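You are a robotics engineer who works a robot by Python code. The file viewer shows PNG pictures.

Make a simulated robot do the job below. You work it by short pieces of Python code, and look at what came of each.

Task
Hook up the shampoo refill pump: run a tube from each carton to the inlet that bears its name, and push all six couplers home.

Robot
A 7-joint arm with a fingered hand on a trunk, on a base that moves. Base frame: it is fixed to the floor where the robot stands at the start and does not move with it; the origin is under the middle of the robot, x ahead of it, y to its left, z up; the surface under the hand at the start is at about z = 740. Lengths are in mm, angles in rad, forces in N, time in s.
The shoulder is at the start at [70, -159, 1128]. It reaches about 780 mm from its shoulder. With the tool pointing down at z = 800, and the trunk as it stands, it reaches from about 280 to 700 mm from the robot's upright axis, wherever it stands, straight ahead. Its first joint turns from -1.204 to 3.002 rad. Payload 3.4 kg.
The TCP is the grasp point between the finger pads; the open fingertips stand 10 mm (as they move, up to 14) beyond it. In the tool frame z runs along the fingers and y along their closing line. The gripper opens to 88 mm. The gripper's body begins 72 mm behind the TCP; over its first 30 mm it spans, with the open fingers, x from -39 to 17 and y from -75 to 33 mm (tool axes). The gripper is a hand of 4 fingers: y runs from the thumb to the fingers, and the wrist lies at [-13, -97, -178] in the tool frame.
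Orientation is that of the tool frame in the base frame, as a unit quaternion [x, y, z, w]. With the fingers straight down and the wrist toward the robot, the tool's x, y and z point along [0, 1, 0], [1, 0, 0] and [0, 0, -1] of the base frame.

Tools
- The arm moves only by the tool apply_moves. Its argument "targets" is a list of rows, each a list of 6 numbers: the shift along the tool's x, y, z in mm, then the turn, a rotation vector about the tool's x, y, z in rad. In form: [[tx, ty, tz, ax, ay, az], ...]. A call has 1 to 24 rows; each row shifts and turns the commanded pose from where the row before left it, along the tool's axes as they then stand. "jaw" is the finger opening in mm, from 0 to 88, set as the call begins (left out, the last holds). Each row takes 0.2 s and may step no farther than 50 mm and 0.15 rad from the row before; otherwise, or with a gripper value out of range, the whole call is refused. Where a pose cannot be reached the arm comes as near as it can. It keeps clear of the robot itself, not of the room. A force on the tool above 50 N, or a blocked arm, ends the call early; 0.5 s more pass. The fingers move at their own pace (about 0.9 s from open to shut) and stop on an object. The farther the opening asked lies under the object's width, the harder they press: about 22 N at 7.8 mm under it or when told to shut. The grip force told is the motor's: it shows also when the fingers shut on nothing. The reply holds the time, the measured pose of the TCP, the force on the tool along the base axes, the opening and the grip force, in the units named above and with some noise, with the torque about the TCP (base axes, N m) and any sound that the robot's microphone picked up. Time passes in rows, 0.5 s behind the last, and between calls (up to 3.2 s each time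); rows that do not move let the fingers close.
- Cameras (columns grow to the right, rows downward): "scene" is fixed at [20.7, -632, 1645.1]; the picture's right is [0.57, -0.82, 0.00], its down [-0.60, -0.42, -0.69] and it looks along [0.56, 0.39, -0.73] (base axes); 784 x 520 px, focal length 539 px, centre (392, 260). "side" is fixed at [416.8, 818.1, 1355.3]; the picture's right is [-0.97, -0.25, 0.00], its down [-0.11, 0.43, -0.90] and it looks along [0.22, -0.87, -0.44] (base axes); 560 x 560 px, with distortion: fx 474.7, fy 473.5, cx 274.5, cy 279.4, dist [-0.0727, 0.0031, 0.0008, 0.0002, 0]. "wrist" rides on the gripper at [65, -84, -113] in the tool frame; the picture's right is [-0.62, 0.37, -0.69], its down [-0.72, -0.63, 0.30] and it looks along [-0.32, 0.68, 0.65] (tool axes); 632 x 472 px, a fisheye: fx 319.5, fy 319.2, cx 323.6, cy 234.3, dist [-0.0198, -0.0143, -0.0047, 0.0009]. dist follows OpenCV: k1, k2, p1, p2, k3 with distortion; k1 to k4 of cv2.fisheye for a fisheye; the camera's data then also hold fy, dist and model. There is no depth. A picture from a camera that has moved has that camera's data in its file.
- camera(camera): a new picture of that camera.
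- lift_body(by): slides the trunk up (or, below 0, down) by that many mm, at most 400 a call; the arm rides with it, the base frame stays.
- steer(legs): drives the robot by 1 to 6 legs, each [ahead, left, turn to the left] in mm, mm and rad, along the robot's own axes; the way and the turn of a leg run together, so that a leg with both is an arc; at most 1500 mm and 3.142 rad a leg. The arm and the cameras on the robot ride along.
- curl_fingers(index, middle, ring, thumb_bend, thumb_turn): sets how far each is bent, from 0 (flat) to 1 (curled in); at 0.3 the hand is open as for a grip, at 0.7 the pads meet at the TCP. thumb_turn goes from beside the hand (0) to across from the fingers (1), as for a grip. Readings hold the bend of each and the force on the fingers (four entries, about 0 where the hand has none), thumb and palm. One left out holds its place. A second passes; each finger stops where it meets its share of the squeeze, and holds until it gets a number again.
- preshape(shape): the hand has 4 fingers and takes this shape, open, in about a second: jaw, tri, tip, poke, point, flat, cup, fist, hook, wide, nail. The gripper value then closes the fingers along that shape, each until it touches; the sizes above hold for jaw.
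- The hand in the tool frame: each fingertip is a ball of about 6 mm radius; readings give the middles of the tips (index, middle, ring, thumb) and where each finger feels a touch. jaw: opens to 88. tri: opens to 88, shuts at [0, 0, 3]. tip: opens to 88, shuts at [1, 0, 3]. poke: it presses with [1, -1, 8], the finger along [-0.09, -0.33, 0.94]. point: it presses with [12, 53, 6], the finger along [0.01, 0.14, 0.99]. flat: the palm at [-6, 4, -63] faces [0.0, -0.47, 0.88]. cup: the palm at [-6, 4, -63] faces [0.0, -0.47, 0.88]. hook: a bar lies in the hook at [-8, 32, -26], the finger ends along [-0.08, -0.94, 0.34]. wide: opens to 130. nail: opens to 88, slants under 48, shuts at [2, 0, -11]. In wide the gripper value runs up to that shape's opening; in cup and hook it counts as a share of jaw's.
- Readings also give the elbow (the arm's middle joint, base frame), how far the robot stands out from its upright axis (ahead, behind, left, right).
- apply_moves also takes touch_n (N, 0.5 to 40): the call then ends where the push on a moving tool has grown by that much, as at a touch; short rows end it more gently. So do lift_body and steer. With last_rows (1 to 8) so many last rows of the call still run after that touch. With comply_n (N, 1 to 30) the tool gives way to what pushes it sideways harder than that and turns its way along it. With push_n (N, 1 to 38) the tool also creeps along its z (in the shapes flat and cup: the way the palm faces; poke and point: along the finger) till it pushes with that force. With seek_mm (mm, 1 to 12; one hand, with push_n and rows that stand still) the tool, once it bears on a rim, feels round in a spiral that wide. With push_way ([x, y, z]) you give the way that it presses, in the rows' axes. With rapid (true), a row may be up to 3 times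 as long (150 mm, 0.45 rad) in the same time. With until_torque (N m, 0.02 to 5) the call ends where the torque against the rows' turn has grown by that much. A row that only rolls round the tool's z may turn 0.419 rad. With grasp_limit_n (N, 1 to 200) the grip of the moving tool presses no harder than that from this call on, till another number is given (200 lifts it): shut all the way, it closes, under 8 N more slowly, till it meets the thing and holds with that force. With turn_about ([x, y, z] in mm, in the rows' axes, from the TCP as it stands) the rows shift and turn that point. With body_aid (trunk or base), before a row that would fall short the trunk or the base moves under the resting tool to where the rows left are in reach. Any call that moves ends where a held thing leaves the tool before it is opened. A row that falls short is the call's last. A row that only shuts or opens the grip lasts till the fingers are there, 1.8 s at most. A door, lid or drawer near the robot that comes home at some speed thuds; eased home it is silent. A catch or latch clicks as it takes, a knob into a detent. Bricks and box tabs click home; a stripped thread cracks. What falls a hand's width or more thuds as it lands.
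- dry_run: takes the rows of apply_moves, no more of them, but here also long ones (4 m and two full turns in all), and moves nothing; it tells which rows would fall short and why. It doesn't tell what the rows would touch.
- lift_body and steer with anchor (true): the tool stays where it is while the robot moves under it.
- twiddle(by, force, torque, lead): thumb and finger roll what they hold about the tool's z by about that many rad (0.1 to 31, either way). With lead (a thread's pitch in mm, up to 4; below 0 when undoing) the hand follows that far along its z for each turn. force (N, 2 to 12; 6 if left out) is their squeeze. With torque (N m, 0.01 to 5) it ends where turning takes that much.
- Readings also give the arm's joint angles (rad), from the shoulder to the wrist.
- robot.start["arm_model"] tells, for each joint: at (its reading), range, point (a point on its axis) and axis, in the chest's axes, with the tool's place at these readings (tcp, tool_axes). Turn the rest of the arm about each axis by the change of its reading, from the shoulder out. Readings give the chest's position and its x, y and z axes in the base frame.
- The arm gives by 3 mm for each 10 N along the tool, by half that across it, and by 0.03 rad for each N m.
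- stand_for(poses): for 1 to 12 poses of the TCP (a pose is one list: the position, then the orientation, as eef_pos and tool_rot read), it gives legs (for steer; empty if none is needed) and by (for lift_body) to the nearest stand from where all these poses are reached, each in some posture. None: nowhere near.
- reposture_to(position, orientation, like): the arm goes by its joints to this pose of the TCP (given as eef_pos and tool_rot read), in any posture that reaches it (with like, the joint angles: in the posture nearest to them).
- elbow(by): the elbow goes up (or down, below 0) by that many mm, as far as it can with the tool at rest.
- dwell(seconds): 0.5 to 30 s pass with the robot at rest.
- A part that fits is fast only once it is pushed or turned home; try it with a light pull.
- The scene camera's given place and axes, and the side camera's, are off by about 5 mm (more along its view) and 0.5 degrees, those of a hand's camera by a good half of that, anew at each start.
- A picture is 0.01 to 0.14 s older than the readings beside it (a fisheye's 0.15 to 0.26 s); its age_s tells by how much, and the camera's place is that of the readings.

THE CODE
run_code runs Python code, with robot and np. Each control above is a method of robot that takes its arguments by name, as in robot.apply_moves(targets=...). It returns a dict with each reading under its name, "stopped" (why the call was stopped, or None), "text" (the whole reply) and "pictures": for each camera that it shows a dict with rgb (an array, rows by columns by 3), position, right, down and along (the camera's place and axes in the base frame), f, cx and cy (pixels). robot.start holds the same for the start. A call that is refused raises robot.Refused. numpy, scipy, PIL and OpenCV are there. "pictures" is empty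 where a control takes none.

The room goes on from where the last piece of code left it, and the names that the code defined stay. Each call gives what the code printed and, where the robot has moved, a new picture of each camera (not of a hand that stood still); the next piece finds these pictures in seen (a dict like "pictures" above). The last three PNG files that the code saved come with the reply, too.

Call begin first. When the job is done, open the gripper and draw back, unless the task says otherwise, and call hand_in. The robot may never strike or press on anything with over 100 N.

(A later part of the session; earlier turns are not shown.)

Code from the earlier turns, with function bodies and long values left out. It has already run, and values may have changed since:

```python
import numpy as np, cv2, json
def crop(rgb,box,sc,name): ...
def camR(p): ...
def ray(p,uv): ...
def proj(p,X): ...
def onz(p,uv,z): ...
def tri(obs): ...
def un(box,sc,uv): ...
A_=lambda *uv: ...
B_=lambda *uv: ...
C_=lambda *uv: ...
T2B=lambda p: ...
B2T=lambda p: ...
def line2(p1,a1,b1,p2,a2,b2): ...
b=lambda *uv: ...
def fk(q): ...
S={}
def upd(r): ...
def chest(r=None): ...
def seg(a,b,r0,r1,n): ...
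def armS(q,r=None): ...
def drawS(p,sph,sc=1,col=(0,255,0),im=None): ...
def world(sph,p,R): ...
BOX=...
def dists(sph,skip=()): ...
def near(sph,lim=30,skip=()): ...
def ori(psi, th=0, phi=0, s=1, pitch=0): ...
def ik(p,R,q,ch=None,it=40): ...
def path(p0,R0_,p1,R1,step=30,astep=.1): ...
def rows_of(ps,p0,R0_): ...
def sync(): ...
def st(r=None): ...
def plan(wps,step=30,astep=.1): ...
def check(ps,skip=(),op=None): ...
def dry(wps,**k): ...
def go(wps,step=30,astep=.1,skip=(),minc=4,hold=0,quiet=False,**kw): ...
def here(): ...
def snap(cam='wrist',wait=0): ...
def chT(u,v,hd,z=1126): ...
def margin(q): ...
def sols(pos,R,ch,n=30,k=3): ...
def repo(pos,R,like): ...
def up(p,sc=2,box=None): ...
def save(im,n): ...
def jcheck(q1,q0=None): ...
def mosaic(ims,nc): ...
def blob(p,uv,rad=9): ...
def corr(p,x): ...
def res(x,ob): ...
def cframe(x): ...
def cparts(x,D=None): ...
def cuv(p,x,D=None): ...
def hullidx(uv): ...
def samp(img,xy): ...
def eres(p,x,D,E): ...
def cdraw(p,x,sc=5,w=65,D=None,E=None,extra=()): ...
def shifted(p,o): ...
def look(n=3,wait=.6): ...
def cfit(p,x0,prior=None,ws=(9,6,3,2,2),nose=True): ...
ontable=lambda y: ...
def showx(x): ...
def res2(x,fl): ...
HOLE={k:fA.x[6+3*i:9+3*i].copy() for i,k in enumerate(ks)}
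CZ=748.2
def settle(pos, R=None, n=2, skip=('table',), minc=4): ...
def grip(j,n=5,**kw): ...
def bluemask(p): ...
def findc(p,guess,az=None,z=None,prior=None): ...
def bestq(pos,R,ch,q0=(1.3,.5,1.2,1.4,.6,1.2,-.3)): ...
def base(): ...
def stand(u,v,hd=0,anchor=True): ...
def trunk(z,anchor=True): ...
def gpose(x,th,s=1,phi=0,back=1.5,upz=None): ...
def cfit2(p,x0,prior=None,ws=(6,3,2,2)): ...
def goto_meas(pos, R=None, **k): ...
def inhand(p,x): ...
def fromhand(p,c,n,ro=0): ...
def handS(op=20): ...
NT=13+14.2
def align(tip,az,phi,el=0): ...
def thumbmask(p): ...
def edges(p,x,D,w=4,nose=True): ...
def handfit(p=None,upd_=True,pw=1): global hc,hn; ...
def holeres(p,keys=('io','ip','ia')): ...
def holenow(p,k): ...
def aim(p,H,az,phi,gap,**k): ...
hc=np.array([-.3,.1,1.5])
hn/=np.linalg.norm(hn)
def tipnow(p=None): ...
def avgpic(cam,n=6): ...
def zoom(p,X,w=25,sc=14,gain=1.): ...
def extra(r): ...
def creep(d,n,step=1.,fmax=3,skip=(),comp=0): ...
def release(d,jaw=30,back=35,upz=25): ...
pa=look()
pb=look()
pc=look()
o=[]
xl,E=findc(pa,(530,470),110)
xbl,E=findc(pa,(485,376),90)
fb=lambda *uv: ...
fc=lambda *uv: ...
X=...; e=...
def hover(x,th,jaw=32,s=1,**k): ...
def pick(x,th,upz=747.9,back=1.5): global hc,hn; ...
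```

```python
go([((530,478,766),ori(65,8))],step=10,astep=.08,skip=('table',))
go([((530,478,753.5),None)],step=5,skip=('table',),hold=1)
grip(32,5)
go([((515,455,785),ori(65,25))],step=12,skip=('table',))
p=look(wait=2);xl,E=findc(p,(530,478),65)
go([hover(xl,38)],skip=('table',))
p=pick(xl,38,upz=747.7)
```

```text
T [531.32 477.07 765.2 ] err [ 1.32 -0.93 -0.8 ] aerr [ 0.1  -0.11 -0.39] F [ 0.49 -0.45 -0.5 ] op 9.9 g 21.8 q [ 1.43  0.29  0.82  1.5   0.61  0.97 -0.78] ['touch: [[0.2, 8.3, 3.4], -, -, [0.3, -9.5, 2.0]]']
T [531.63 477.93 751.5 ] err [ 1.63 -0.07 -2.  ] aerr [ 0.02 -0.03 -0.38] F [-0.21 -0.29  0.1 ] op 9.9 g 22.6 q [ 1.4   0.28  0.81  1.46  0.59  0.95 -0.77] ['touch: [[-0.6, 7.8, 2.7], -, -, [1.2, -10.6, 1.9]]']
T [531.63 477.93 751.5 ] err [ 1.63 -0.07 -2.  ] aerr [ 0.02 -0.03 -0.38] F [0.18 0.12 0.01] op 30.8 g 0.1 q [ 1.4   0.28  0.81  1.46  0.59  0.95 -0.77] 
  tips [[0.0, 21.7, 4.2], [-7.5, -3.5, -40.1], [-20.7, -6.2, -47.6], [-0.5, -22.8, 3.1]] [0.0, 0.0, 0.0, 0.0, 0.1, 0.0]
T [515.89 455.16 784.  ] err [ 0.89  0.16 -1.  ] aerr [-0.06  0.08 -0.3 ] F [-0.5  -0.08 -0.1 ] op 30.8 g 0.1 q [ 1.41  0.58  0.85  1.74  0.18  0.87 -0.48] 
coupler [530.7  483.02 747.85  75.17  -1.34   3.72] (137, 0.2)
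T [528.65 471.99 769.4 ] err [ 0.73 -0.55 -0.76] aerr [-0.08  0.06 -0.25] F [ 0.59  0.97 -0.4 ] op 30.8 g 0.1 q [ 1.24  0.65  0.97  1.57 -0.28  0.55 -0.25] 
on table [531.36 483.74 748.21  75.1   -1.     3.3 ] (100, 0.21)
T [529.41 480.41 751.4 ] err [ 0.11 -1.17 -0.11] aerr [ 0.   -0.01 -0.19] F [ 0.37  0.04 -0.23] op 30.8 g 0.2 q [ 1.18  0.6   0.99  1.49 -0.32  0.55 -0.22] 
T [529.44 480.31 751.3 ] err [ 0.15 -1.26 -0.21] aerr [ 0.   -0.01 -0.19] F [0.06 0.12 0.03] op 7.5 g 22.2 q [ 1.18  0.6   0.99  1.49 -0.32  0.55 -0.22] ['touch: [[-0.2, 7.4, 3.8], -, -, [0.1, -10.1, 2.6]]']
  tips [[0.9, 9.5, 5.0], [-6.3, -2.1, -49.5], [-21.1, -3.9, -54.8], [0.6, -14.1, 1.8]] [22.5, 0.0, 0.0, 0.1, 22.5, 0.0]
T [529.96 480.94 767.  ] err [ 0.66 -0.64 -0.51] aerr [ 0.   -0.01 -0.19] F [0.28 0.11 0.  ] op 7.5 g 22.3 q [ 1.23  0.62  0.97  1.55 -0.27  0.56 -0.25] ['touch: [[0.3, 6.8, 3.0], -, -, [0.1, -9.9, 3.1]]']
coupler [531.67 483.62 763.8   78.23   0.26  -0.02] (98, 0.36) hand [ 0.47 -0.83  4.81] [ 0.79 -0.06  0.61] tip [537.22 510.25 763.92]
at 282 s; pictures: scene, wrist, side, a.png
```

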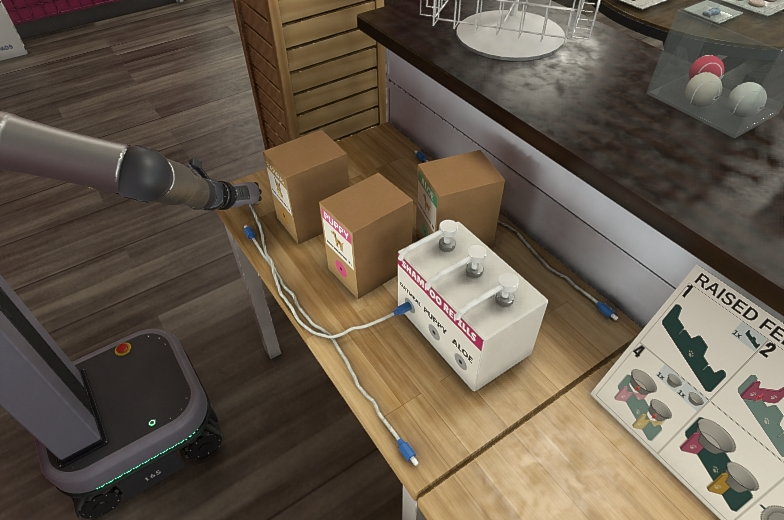

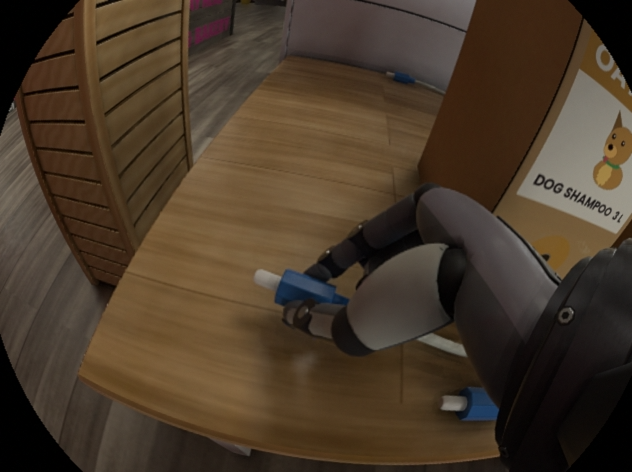

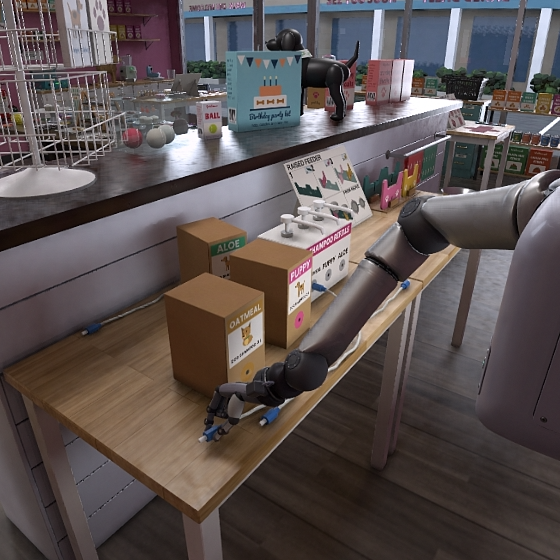

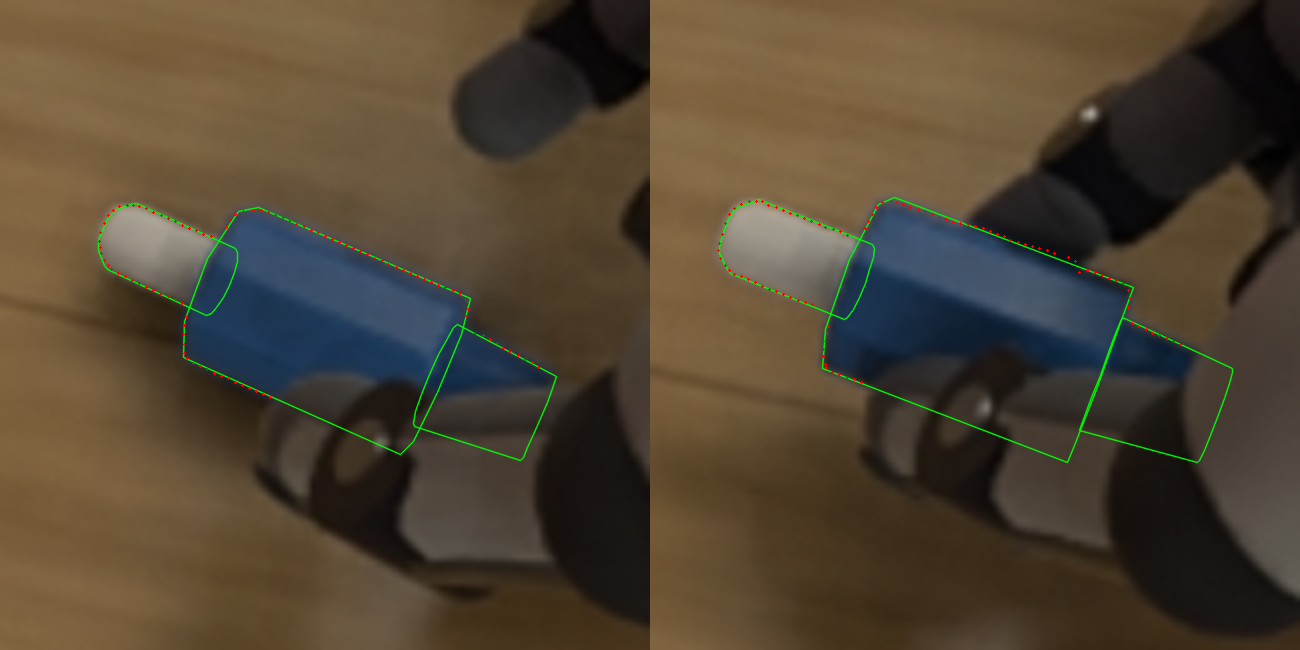

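```python
go([align((540,505,810),70,0),align((535,430,815),30,5)],step=15,astep=.08)
p,x,E,tip=handfit()
```

```text
T [509.41 413.65 819.3 ] err [ 0.41 -0.25  0.85] aerr [ 0.31 -0.02  0.03] F [ 0.07 -0.19  0.2 ] op 7.5 g 22.1 q [ 1.27  0.68  1.08  1.88  0.25  1.33 -0.06] ['touch: [[0.7, 7.4, 4.2], -, -, [0.8, -11.4, 3.6]]']
coupler [513.14 416.68 814.07  28.55   5.2   11.22] (83, 0.45) hand [ 0.97 -0.27  5.61] [ 0.84 -0.04  0.54] tip [536.94 429.62 816.54]
at 285 s; pictures: scene, wrist, side
```

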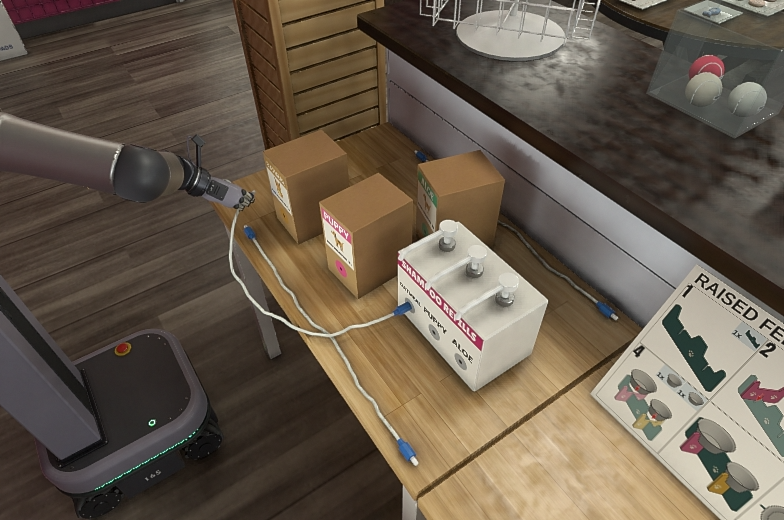

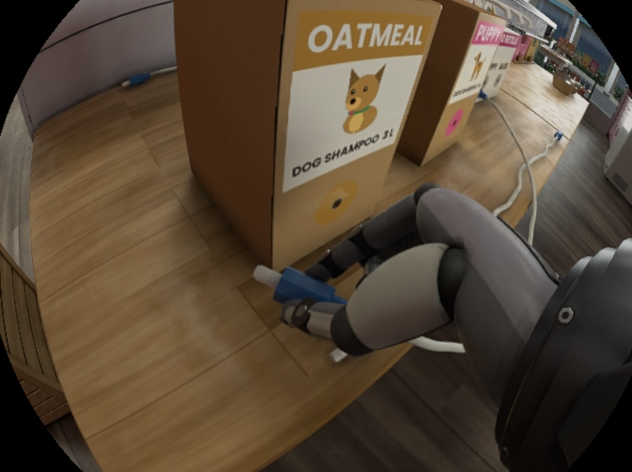

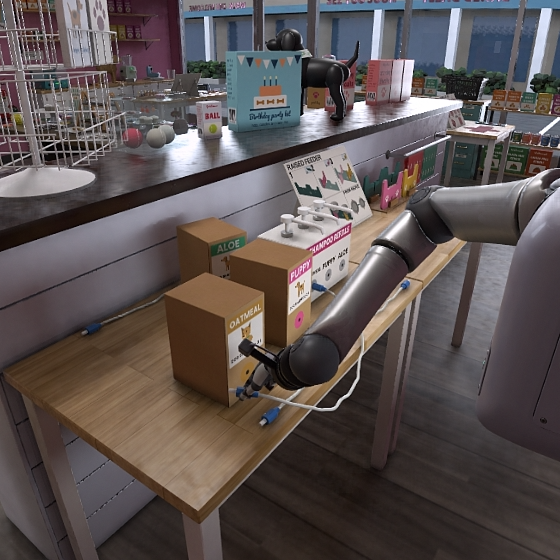

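```python
go([align((535,375,800),10,8),align(HOLE['co']-[25,0,0],0.3,8)],step=12,astep=.08)
p,x,E,tip=handfit();H=holenow(p,'co');print('hole',H,'d',H-tip);a1=cdraw(p,x,E=E,w=100,sc=4,extra=[HOLE['co']])
aim(p,H,0.3,8,10)
p,x,E,tip=handfit();H=holenow(p,'co');print('hole',H,'d',H-tip)
save(np.hstack([a1,cdraw(p,x,E=E,w=100,sc=4,extra=[HOLE['co']])]),'a')
```

```text
T [509.66 340.9  795.5 ] err [0.61 0.26 1.16] aerr [ 0.09 -0.05 -0.17] F [-0.14  0.37 -0.3 ] op 7.4 g 22.3 q [1.18 0.69 1.21 1.71 0.52 1.48 0.09] ['touch: [[-0.1, 7.0, 4.2], -, -, [-0.3, -9.6, 3.4]]']
coupler [511.72 342.16 790.31   2.53   1.28  13.52] (80, 0.52) hand [-0.12 -0.36  5.56] [ 0.85 -0.08  0.53] tip [538.88 343.36 790.92]
hole [564.36 341.16 790.07] d [25.48 -2.2  -0.85]
T [524.55 340.57 794.  ] err [-0.02  1.   -0.16] aerr [ 0.14 -0.01  0.1 ] F [-0.29  0.21  0.9 ] op 7.1 g 21.9 q [1.19 0.64 1.23 1.62 0.58 1.46 0.05] ['touch: [[0.8, 7.2, 4.0], -, -, [1.5, -10.4, 3.3]]']
coupler [528.27 341.1  789.    -3.81   4.85  15.15] (75, 0.58) hand [0.53 0.06 5.98] [ 0.9  -0.02  0.44] tip [555.31 339.3  791.3 ]
hole not seen
hole [565.1 341.5 790.2] d [ 9.79  2.2  -1.1 ]
at 294 s; pictures: scene, wrist, side, a.png
```

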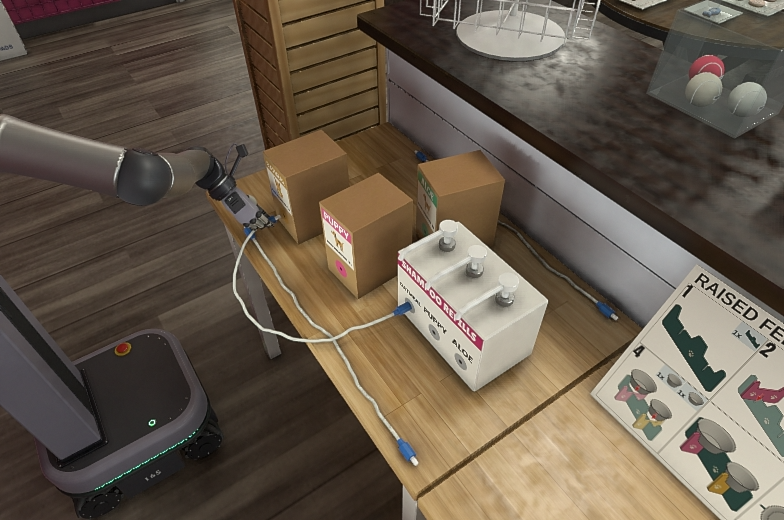

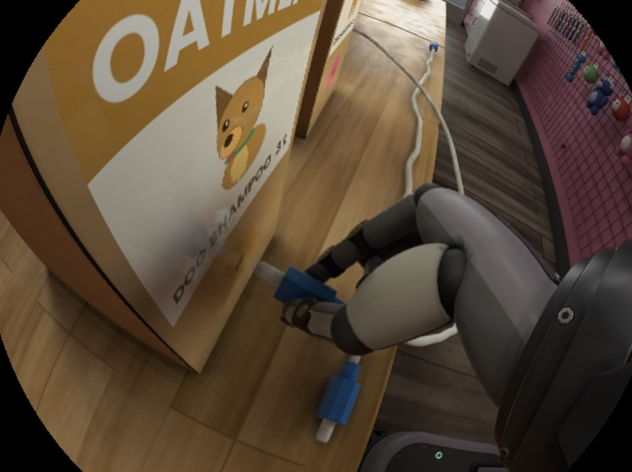

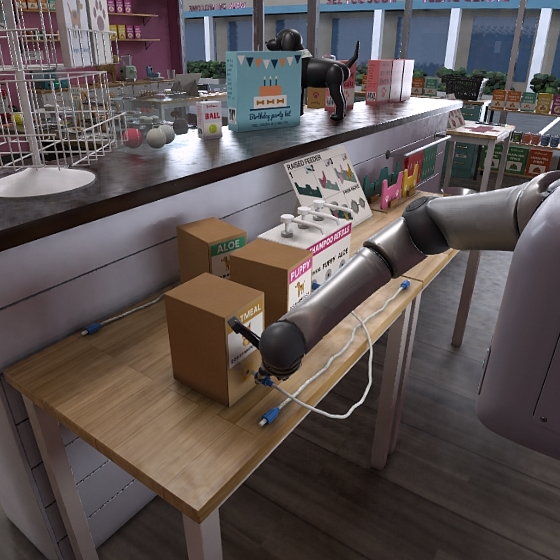

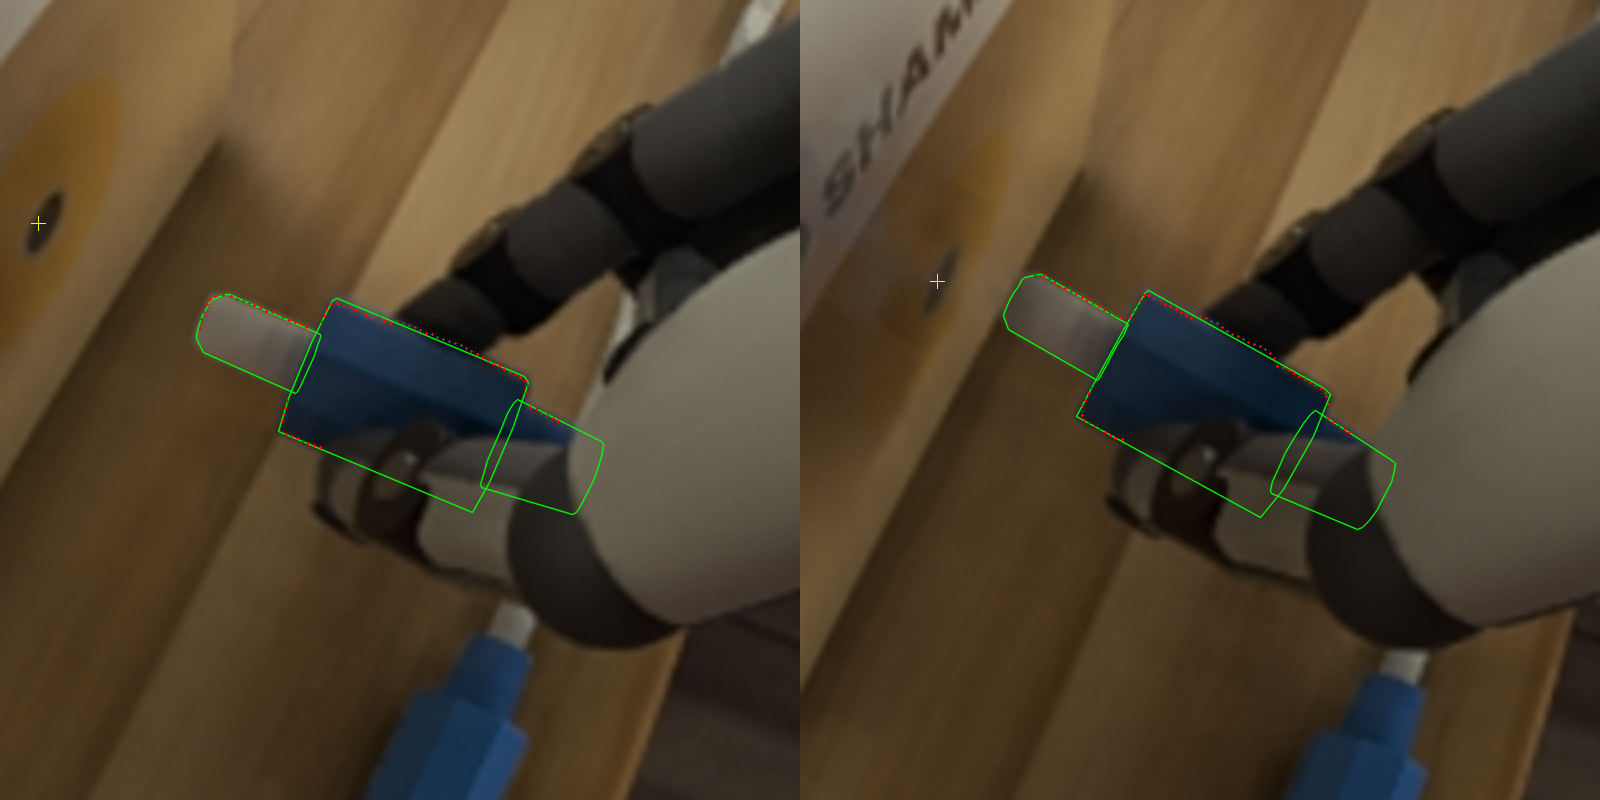

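```python
p,x,E,tip=handfit();H=HOLE['co']+[-.5,-.2,0];print('d',H-tip);a1=cdraw(p,x,E=E,w=80,sc=5,extra=[HOLE['co']])
pos,R=align(H+[15,0,0],0.3,8);print(near(world(handS(10),T2B(pos),R)))
aim(p,H,0.3,8,6)
p,x,E,tip=handfit();print('d',H-tip)
save(np.hstack([a1,cdraw(p,x,E=E,w=80,sc=5,extra=[HOLE['co']])]),'a')
```

```text
coupler [527.87 341.24 789.05  -4.49   4.88  14.06] (79, 0.63) hand [ 0.19 -0.06  5.74] [ 0.9  -0.01  0.44] tip [554.88 339.11 791.36]
d [ 9.72  2.19 -1.16]
{'oat': (-4.9, 55)}
T [528.98 339.9  795.2 ] err [ 0.4   0.7  -0.36] aerr [-0.12 -0.16  0.08] F [ 0.16 -0.69 -0.7 ] op 7.1 g 21.3 q [ 1.22  0.66  1.23  1.61  0.64  1.42 -0.09] ['touch: [[0.6, 7.1, 4.1], -, -, [-0.4, -9.5, 3.4]]']
coupler [532.09 340.76 791.52   0.64   1.44  15.96] (75, 0.63) hand [ 0.47 -0.37  5.31] [ 0.91 -0.02  0.42] tip [559.28 341.07 792.2 ]
d [ 5.32  0.23 -2.  ]
at 299 s; pictures: scene, wrist, side, a.png
```

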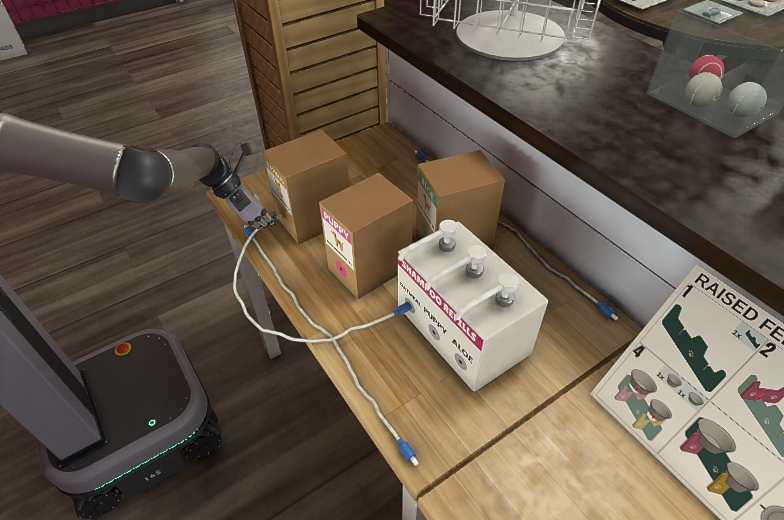

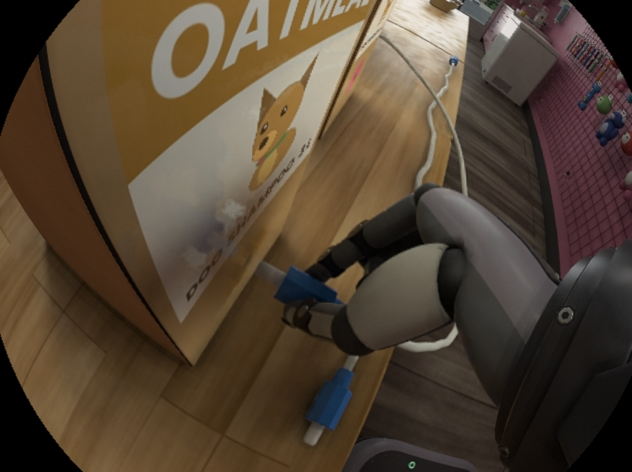

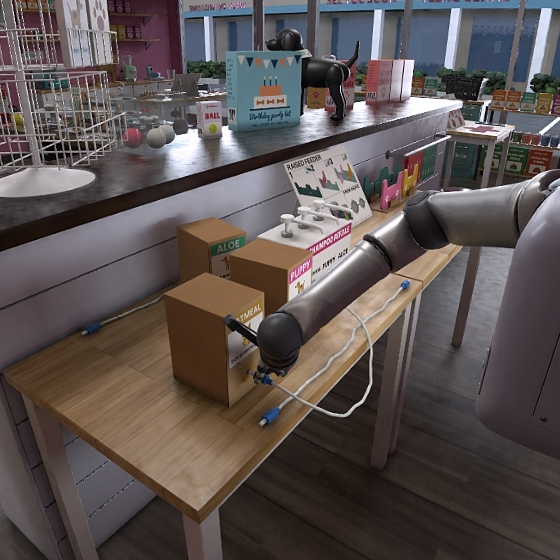

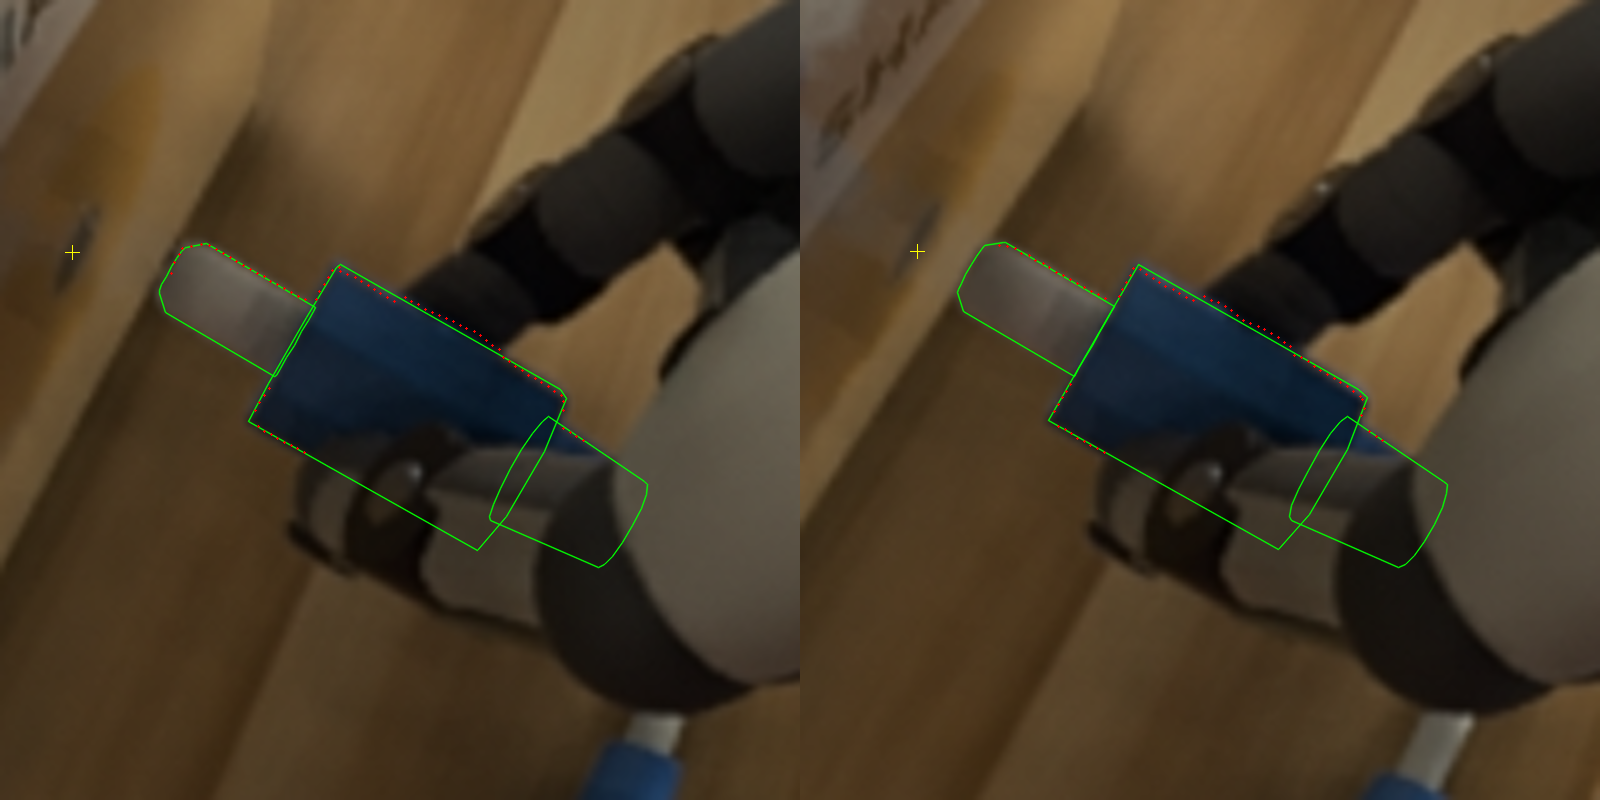

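```python
H=HOLE['co'].copy()
pos,R=align(H+[16,0,0],0.3,-1);print(near(world(handS(10),T2B(pos),R)))
aim(p,H,0.3,-1,6)
p,x,E,tip=handfit();print('d',H-tip);a1=cdraw(p,x,E=E,w=80,sc=5,extra=[HOLE['co']])
aim(p,H,0.3,-1,2,hold=1)
creep((1,0,0),9,1.2,4,comp=.15)
p=look();save(np.hstack([a1,cdraw(p,fromhand(p,hc,hn),w=80,extra=[HOLE['co']])]),'a')
```

```text
{'oat': (6.1, 26)}
T [528.91 341.48 794.3 ] err [ 0.42  1.01 -0.1 ] aerr [ 0.29  0.02 -0.11] F [-0.71 -0.38 -0.2 ] op 7.1 g 21.9 q [ 1.23  0.55  1.19  1.52  0.65  1.54 -0.11] ['touch: [[0.4, 7.5, 4.1], -, -, [0.5, -9.8, 3.7]]']
coupler [531.55 343.01 791.47  -2.04  -2.74  11.62] (71, 0.63) hand [ 1.75 -2.01  2.99] [0.89 0.02 0.46] tip [558.7  342.04 790.17]
d [ 6.4  -0.54  0.03]
T [533.84 337.79 791.9 ] err [ 1.01 -0.91 -1.11] aerr [ 0.06 -0.13 -0.31] F [ 0.22  0.83 -0.4 ] op 7.1 g 22.2 q [ 1.2   0.57  1.19  1.54  0.57  1.52 -0.09] ['touch: [[0.7, 6.4, 4.5], -, -, [0.2, -10.8, 2.5]]']
0 tip [565.36 341.36 789.54] F [ 0.1   0.27 -0.35] g 22.5 [0.9, 9.5, 5.0] [0.3, -13.9, 1.9] []
1 tip [565.49 342.16 790.84] F [ 0.06  0.04 -0.36] g 22.6 [0.9, 9.5, 5.0] [0.3, -13.9, 1.9] []
2 tip [567.09 340.2  789.78] F [-2.15 -0.56 -0.35] g 22.1 [0.9, 9.5, 5.0] [0.3, -13.9, 1.9] []
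3 tip [567.03 340.13 789.74] F [-3.8   0.12 -0.66] g 21.8 [0.9, 9.5, 5.0] [0.3, -13.9, 1.9] []
4 tip [567.22 339.91 789.06] F [-5.84 -0.36 -1.07] g 21.9 [0.9, 9.5, 5.0] [-0.7, -12.7, 1.5] []
at 307 s; pictures: scene, wrist, side, a.png
```

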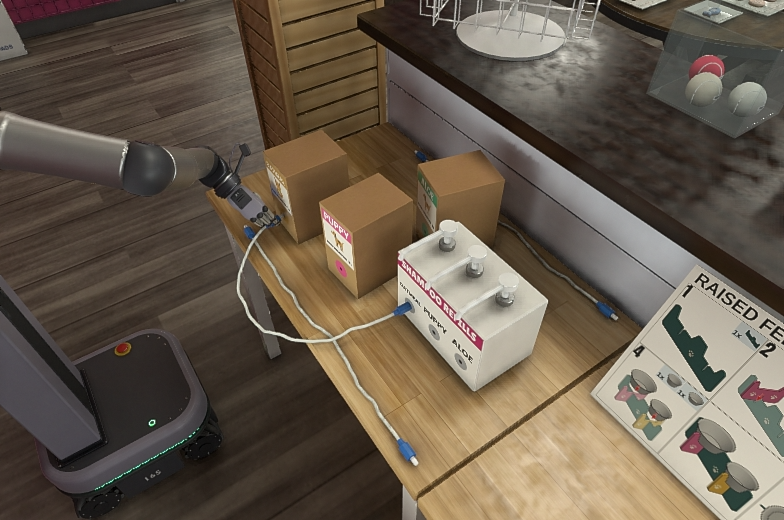

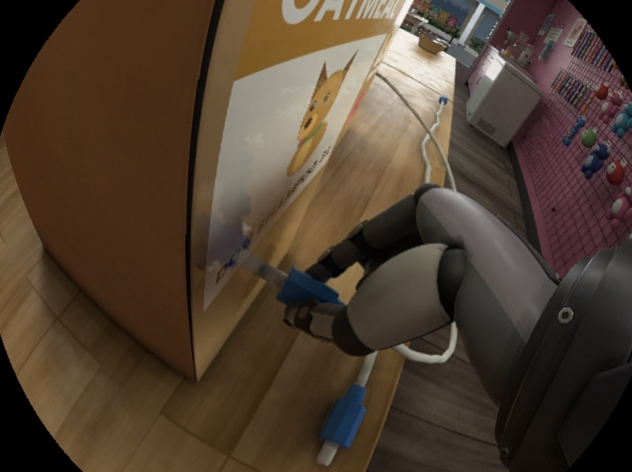

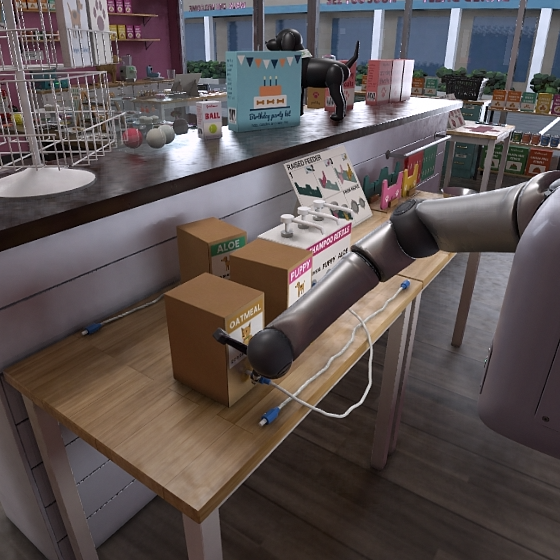

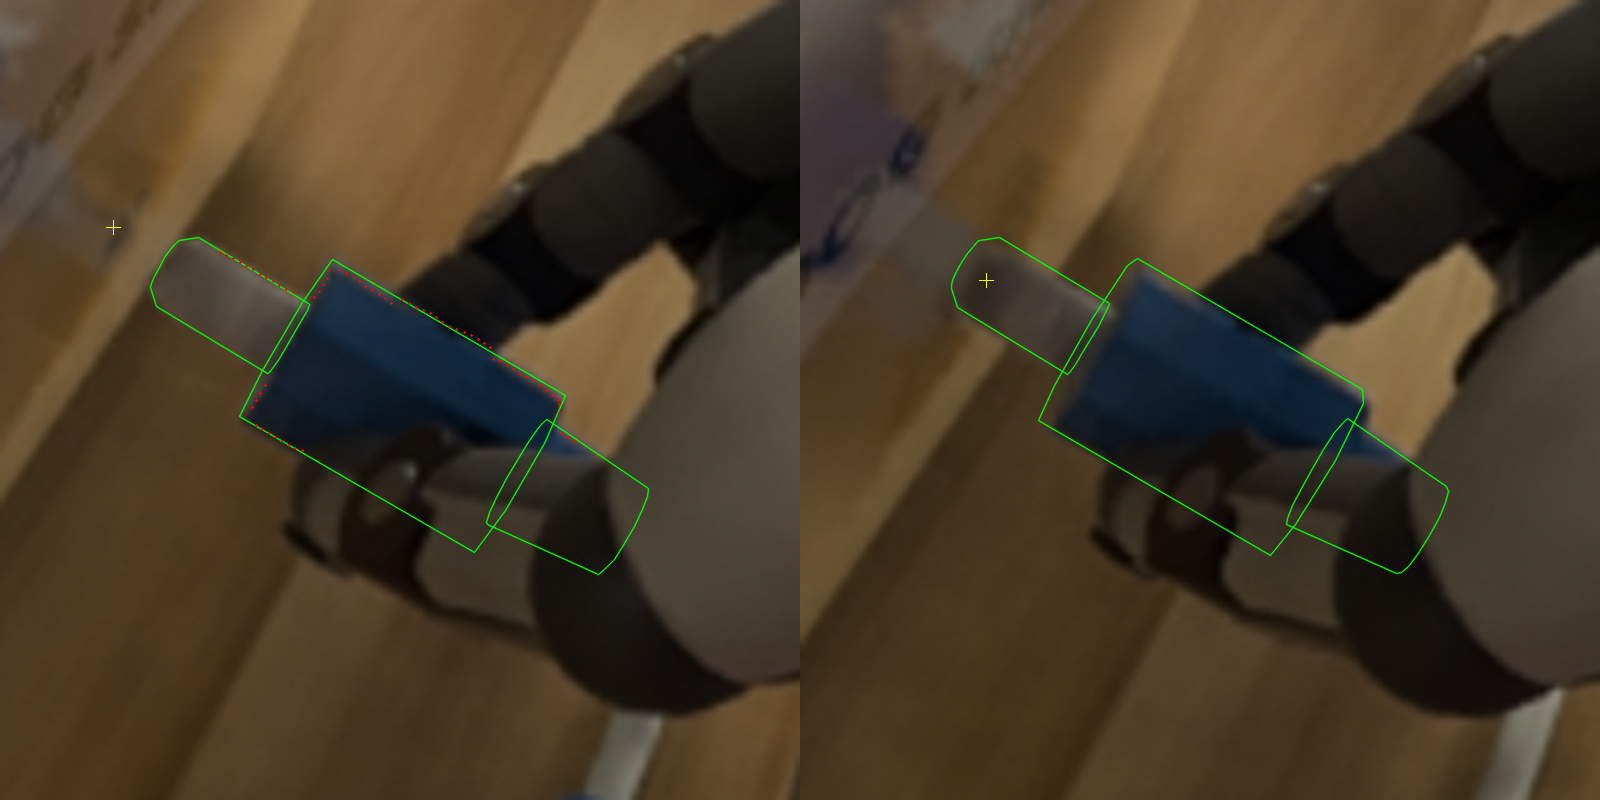

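```python
go([(here()+[-9,0,0],None)],hold=1)
def idxmask(p):
    t=p['tips'][0];s=world(np.array(seg(t,(6,28,-30),6.5,8,6)),p['tp'],p['tR'])
    return np.c_[proj(p,s[:,:3]),p['f']*s[:,3]/np.linalg.norm(s[:,:3]-p['position'],axis=1)+2]
_tm=thumbmask
def thumbmask(p):
    return [] if 'tips' not in p else np.vstack([_tm(p),idxmask(p)])
def handfit(p=None,upd_=True,sc=.5,nose=True):
    global hc,hn
    p=p or look()
    def pr(y):
        c,n=inhand(p,y);return np.r_[(c-hc0)/sc,(n[1]-hn0[1])/.025]
    out=[]
    for ro in (0,15,30):
        x,E,q=cfit(p,fromhand(p,hc,hn,np.radians(ro)),pr,ws=(6,3,2,2),nose=nose);out.append((q[1]-q[0]*.002,x,E,q))
    _,x,E,q=min(out,key=lambda a:a[0]);c,n=inhand(p,x)
    if upd_: hc,hn=c,n
    tip=x[:3]+cframe(x)[1]*NT
    print('coupler',showx(x),q,'hand',c,n,'tip',tip);return p,x,E,tip
hc0=np.array([.6,-.5,5.2]);hn0=np.array([.9,-.02,.43]);hc=hc0.copy();hn=hn0/np.linalg.norm(hn0)
p,x,E,tip=handfit(nose=False);print('d',H-tip)
save(cdraw(p,x,E=E,w=70,sc=8,extra=[HOLE['co']]),'a')
```

```text
T [530.09 338.93 793.2 ] err [0.26 0.25 0.45] aerr [ 0.08 -0.24 -0.31] F [-0.85 -0.   -0.9 ] op 7.4 g 22.0 q [ 1.21  0.57  1.18  1.55  0.57  1.52 -0.08] ['touch: [[0.8, 6.8, 4.2], -, -, [2.0, -10.2, 2.9]]']
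coupler [533.41 339.32 786.63   1.66  12.03  20.04] (33, 0.3) hand [ 0.77 -0.58  6.25] [ 0.96 -0.    0.27] tip [560.01 340.09 792.3 ]
d [ 5.09  1.41 -2.1 ]
at 309 s; pictures: scene, wrist, side, a.png
```

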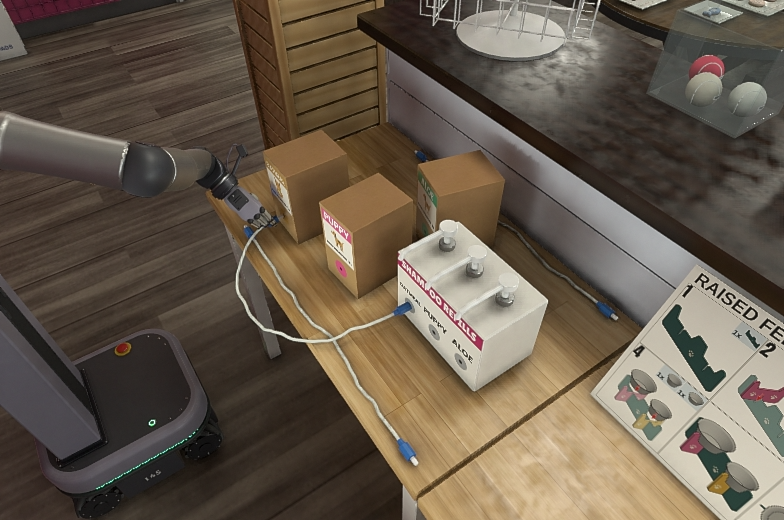

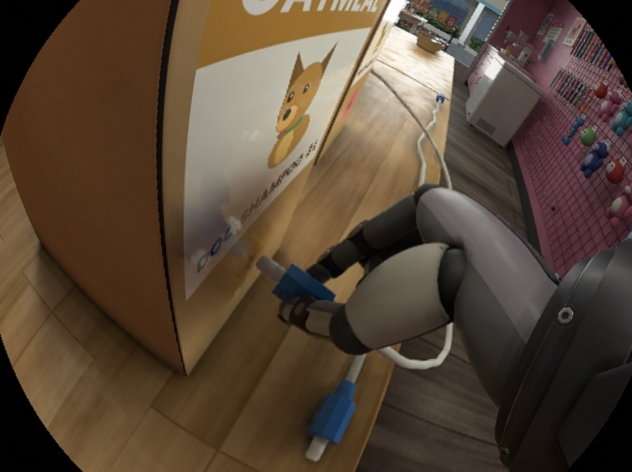

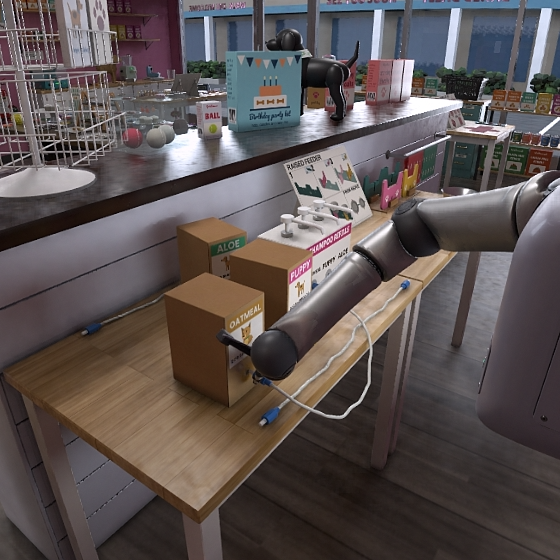

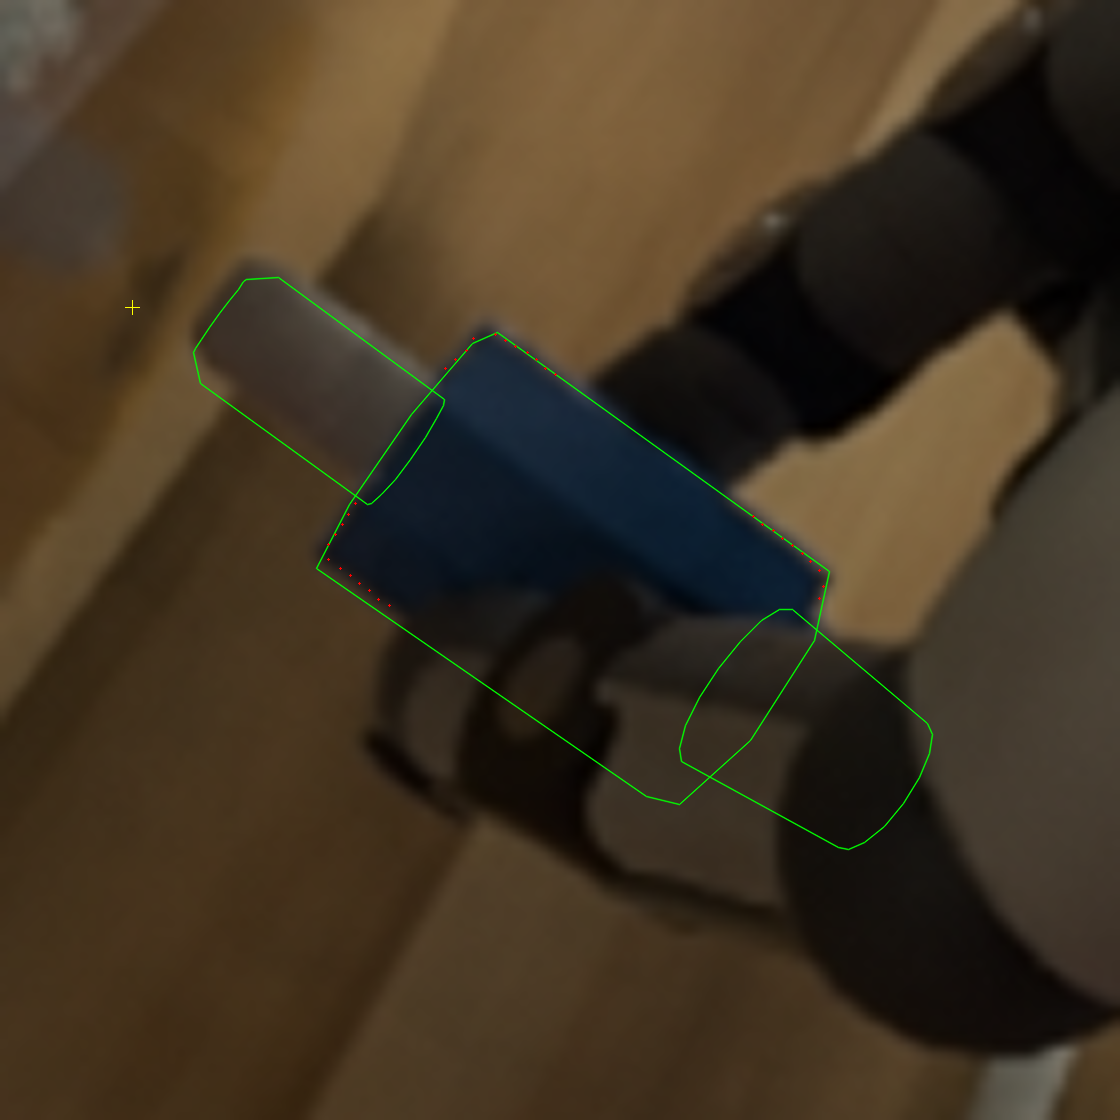

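```python
go([(here()+[-15,0,10],None),((515,420,800),ori(35,20)),((528,462,775),ori(70,18))],step=12,astep=.08)
p,x,E,tip=handfit(sc=1)
go([((528,462,755),None)],step=5,skip=('table',),hold=3)
grip(32,5)
go([((515,440,785),ori(70,25))],step=12,skip=('table',))
p=look(wait=2);xl,E=findc(p,(530,465),70)
```

```text
T [528.04 461.49 773.  ] err [ 0.04 -0.51 -2.  ] aerr [ 0.15  0.05 -0.26] F [ 0.88  0.23 -0.3 ] op 7.7 g 22.1 q [ 1.35  0.54  0.94  1.63  0.31  0.85 -0.77] ['touch: [[0.6, 7.5, 4.0], -, -, [1.2, -10.7, 2.4]]']
coupler [528.97 464.9  768.77  70.75  -2.12   5.78] (61, 0.27) hand [ 0.76 -0.61  5.38] [ 0.94 -0.02  0.35] tip [537.93 490.56 767.77]
T [529.3  462.39 753.  ] err [ 1.3   0.39 -2.  ] aerr [ 0.15  0.05 -0.26] F [ 0.16  0.05 -0.52] op 7.7 g 21.7 q [ 1.31  0.51  0.94  1.56  0.28  0.82 -0.74] ['touch: [[1.8, 7.8, 4.8], -, -, [0.7, -11.7, 1.8]]']
T [529.24 462.26 753.1 ] err [ 1.24  0.26 -1.9 ] aerr [ 0.15  0.05 -0.26] F [ 0.01 -0.17 -0.17] op 32.6 g 0.0 q [ 1.31  0.51  0.94  1.56  0.28  0.82 -0.74] 
  tips [[0.4, 21.8, 3.3], [-7.4, -3.0, -40.0], [-20.5, -6.1, -47.1], [0.8, -22.6, 3.5]] [0.1, 0.0, 0.0, 0.1, 0.1, 0.0]
T [516.36 440.69 785.8 ] err [1.36 0.69 0.8 ] aerr [-0.21 -0.23 -0.23] F [ 0.55 -0.33  1.1 ] op 32.6 g 0.1 q [ 1.34  0.69  0.95  1.74  0.12  0.78 -0.64] 
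coupler [527.35 466.22 748.29  69.7   -6.43   2.59] (122, 0.24)
at 320 s; pictures: scene, wrist, side
```

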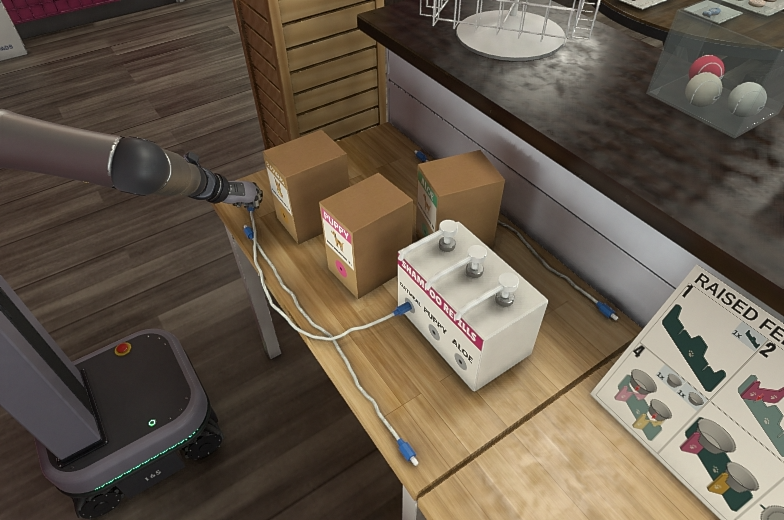

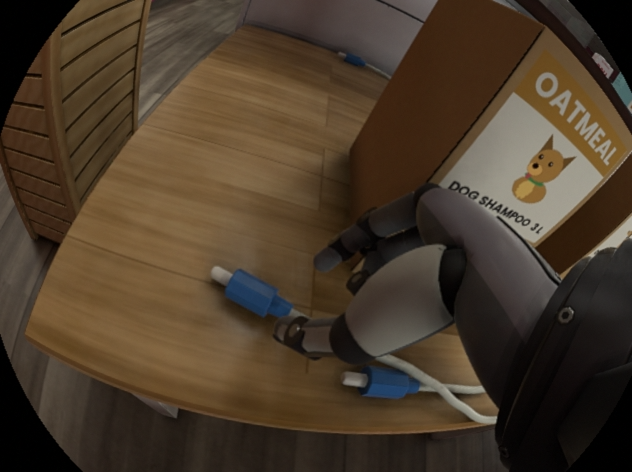

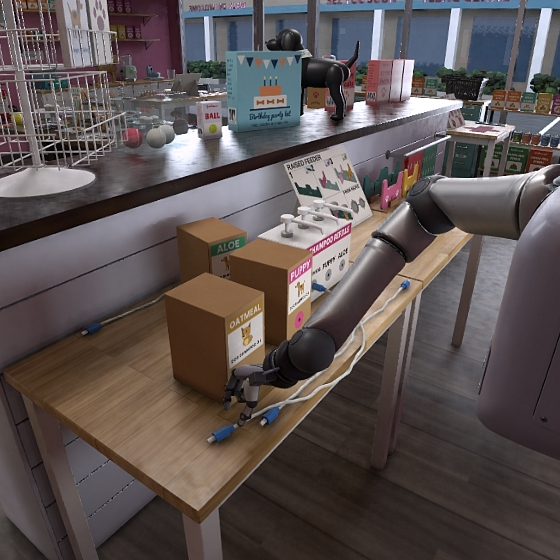

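```python
def pick(x,th,back=3.,fz=2.5,lift=16):
    global hc,hn,hc0,hn0
    p=look();x,E,q=cfit2(p,x,lambda y:[(y[2]-CZ)*2,y[4]*30],ws=(9,6,3,2));print('on table',showx(x),q);a0=cdraw(p,x,E=E)
    g,R=gpose(x,th,back=back,upz=748.)
    go([(here()+g+[0,0,6]-B2T(p['tp']),R)],step=6,skip=('table',),minc=2,quiet=True)
    goto_meas(g,R,step=3,skip=('table',),minc=2,hold=3,quiet=True)
    for i in range(8):
        F=S['r']['mean force'][2]
        if F>fz: break
        go([(here()-[0,0,.7],None)],skip=('table',),minc=2,hold=3,quiet=True)
    st();print(S['r']['finger forces'])
    grip(0,8)
    go([(here()+[0,0,lift],None)],step=6,skip=('table',),minc=2)
    t=np.radians(th);hn0=np.array([np.cos(t),0,np.sin(t)]);hc0=np.array([0,-.5,1.5])+hn0*(back-1);hc,hn=hc0.copy(),hn0.copy()
    p,x,E,tip=handfit(sc=3);hc0,hn0=hc.copy(),hn.copy();save(np.hstack([a0,cdraw(p,x,E=E)]),'a');return p
go([hover(xl,40)],skip=('table',))
p=pick(xl,40)
```

```text
T [523.07 455.43 769.5 ] err [-0.49 -0.54 -0.6 ] aerr [-0.09  0.15  0.02] F [-1.22  0.39 -0.2 ] op 32.6 g 0.1 q [ 1.12  0.73  1.12  1.61 -0.28  0.6  -0.32] 
on table [527.47 465.66 748.29  69.76  -6.84   5.9 ] (92, 0.37)
T [526.64 461.49 749.9 ] err [ 1.61 -0.33  1.03] aerr [-0.16  0.07 -0.08] F [ 0.37 -0.05  4.19] op 35.8 g 0.1 q [ 1.03  0.69  1.18  1.52 -0.33  0.58 -0.3 ] ['touch: [-, -, -, [-5.2, -25.3, 9.2]]']
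[0.0, 0.0, 0.0, 0.0, 3.8, 0.0]
T [526.68 461.4  749.7 ] err [ 1.64 -0.42  0.83] aerr [-0.16  0.07 -0.08] F [-0.03 -0.1   3.51] op 9.9 g 22.0 q [ 1.03  0.69  1.18  1.52 -0.33  0.58 -0.3 ] ['touch: [[-0.4, 10.2, 4.3], -, -, [1.5, -8.3, 2.6]]']
  tips [[1.1, 12.9, 2.6], [-6.4, -2.1, -47.7], [-21.3, -4.4, -52.9], [1.0, -12.1, 2.6]] [23.2, 0.0, 0.0, 0.0, 22.7, 0.0]
T [526.41 461.83 764.1 ] err [ 1.37  0.01 -0.77] aerr [-0.24  0.15 -0.06] F [-0.65  1.14 -0.2 ] op 9.2 g 9.8 q [ 1.08  0.71  1.16  1.58 -0.28  0.6  -0.34] ['touch: [[-0.1, 10.2, 2.9], -, -, [0.7, -7.5, 2.4]]']
coupler [529.25 464.96 759.98  69.55  -2.44   5.11] (79, 0.3) hand [1.58 2.58 5.29] [0.74 0.   0.67] tip [538.74 490.43 758.82]
at 333 s; pictures: scene, wrist, side, a.png
```

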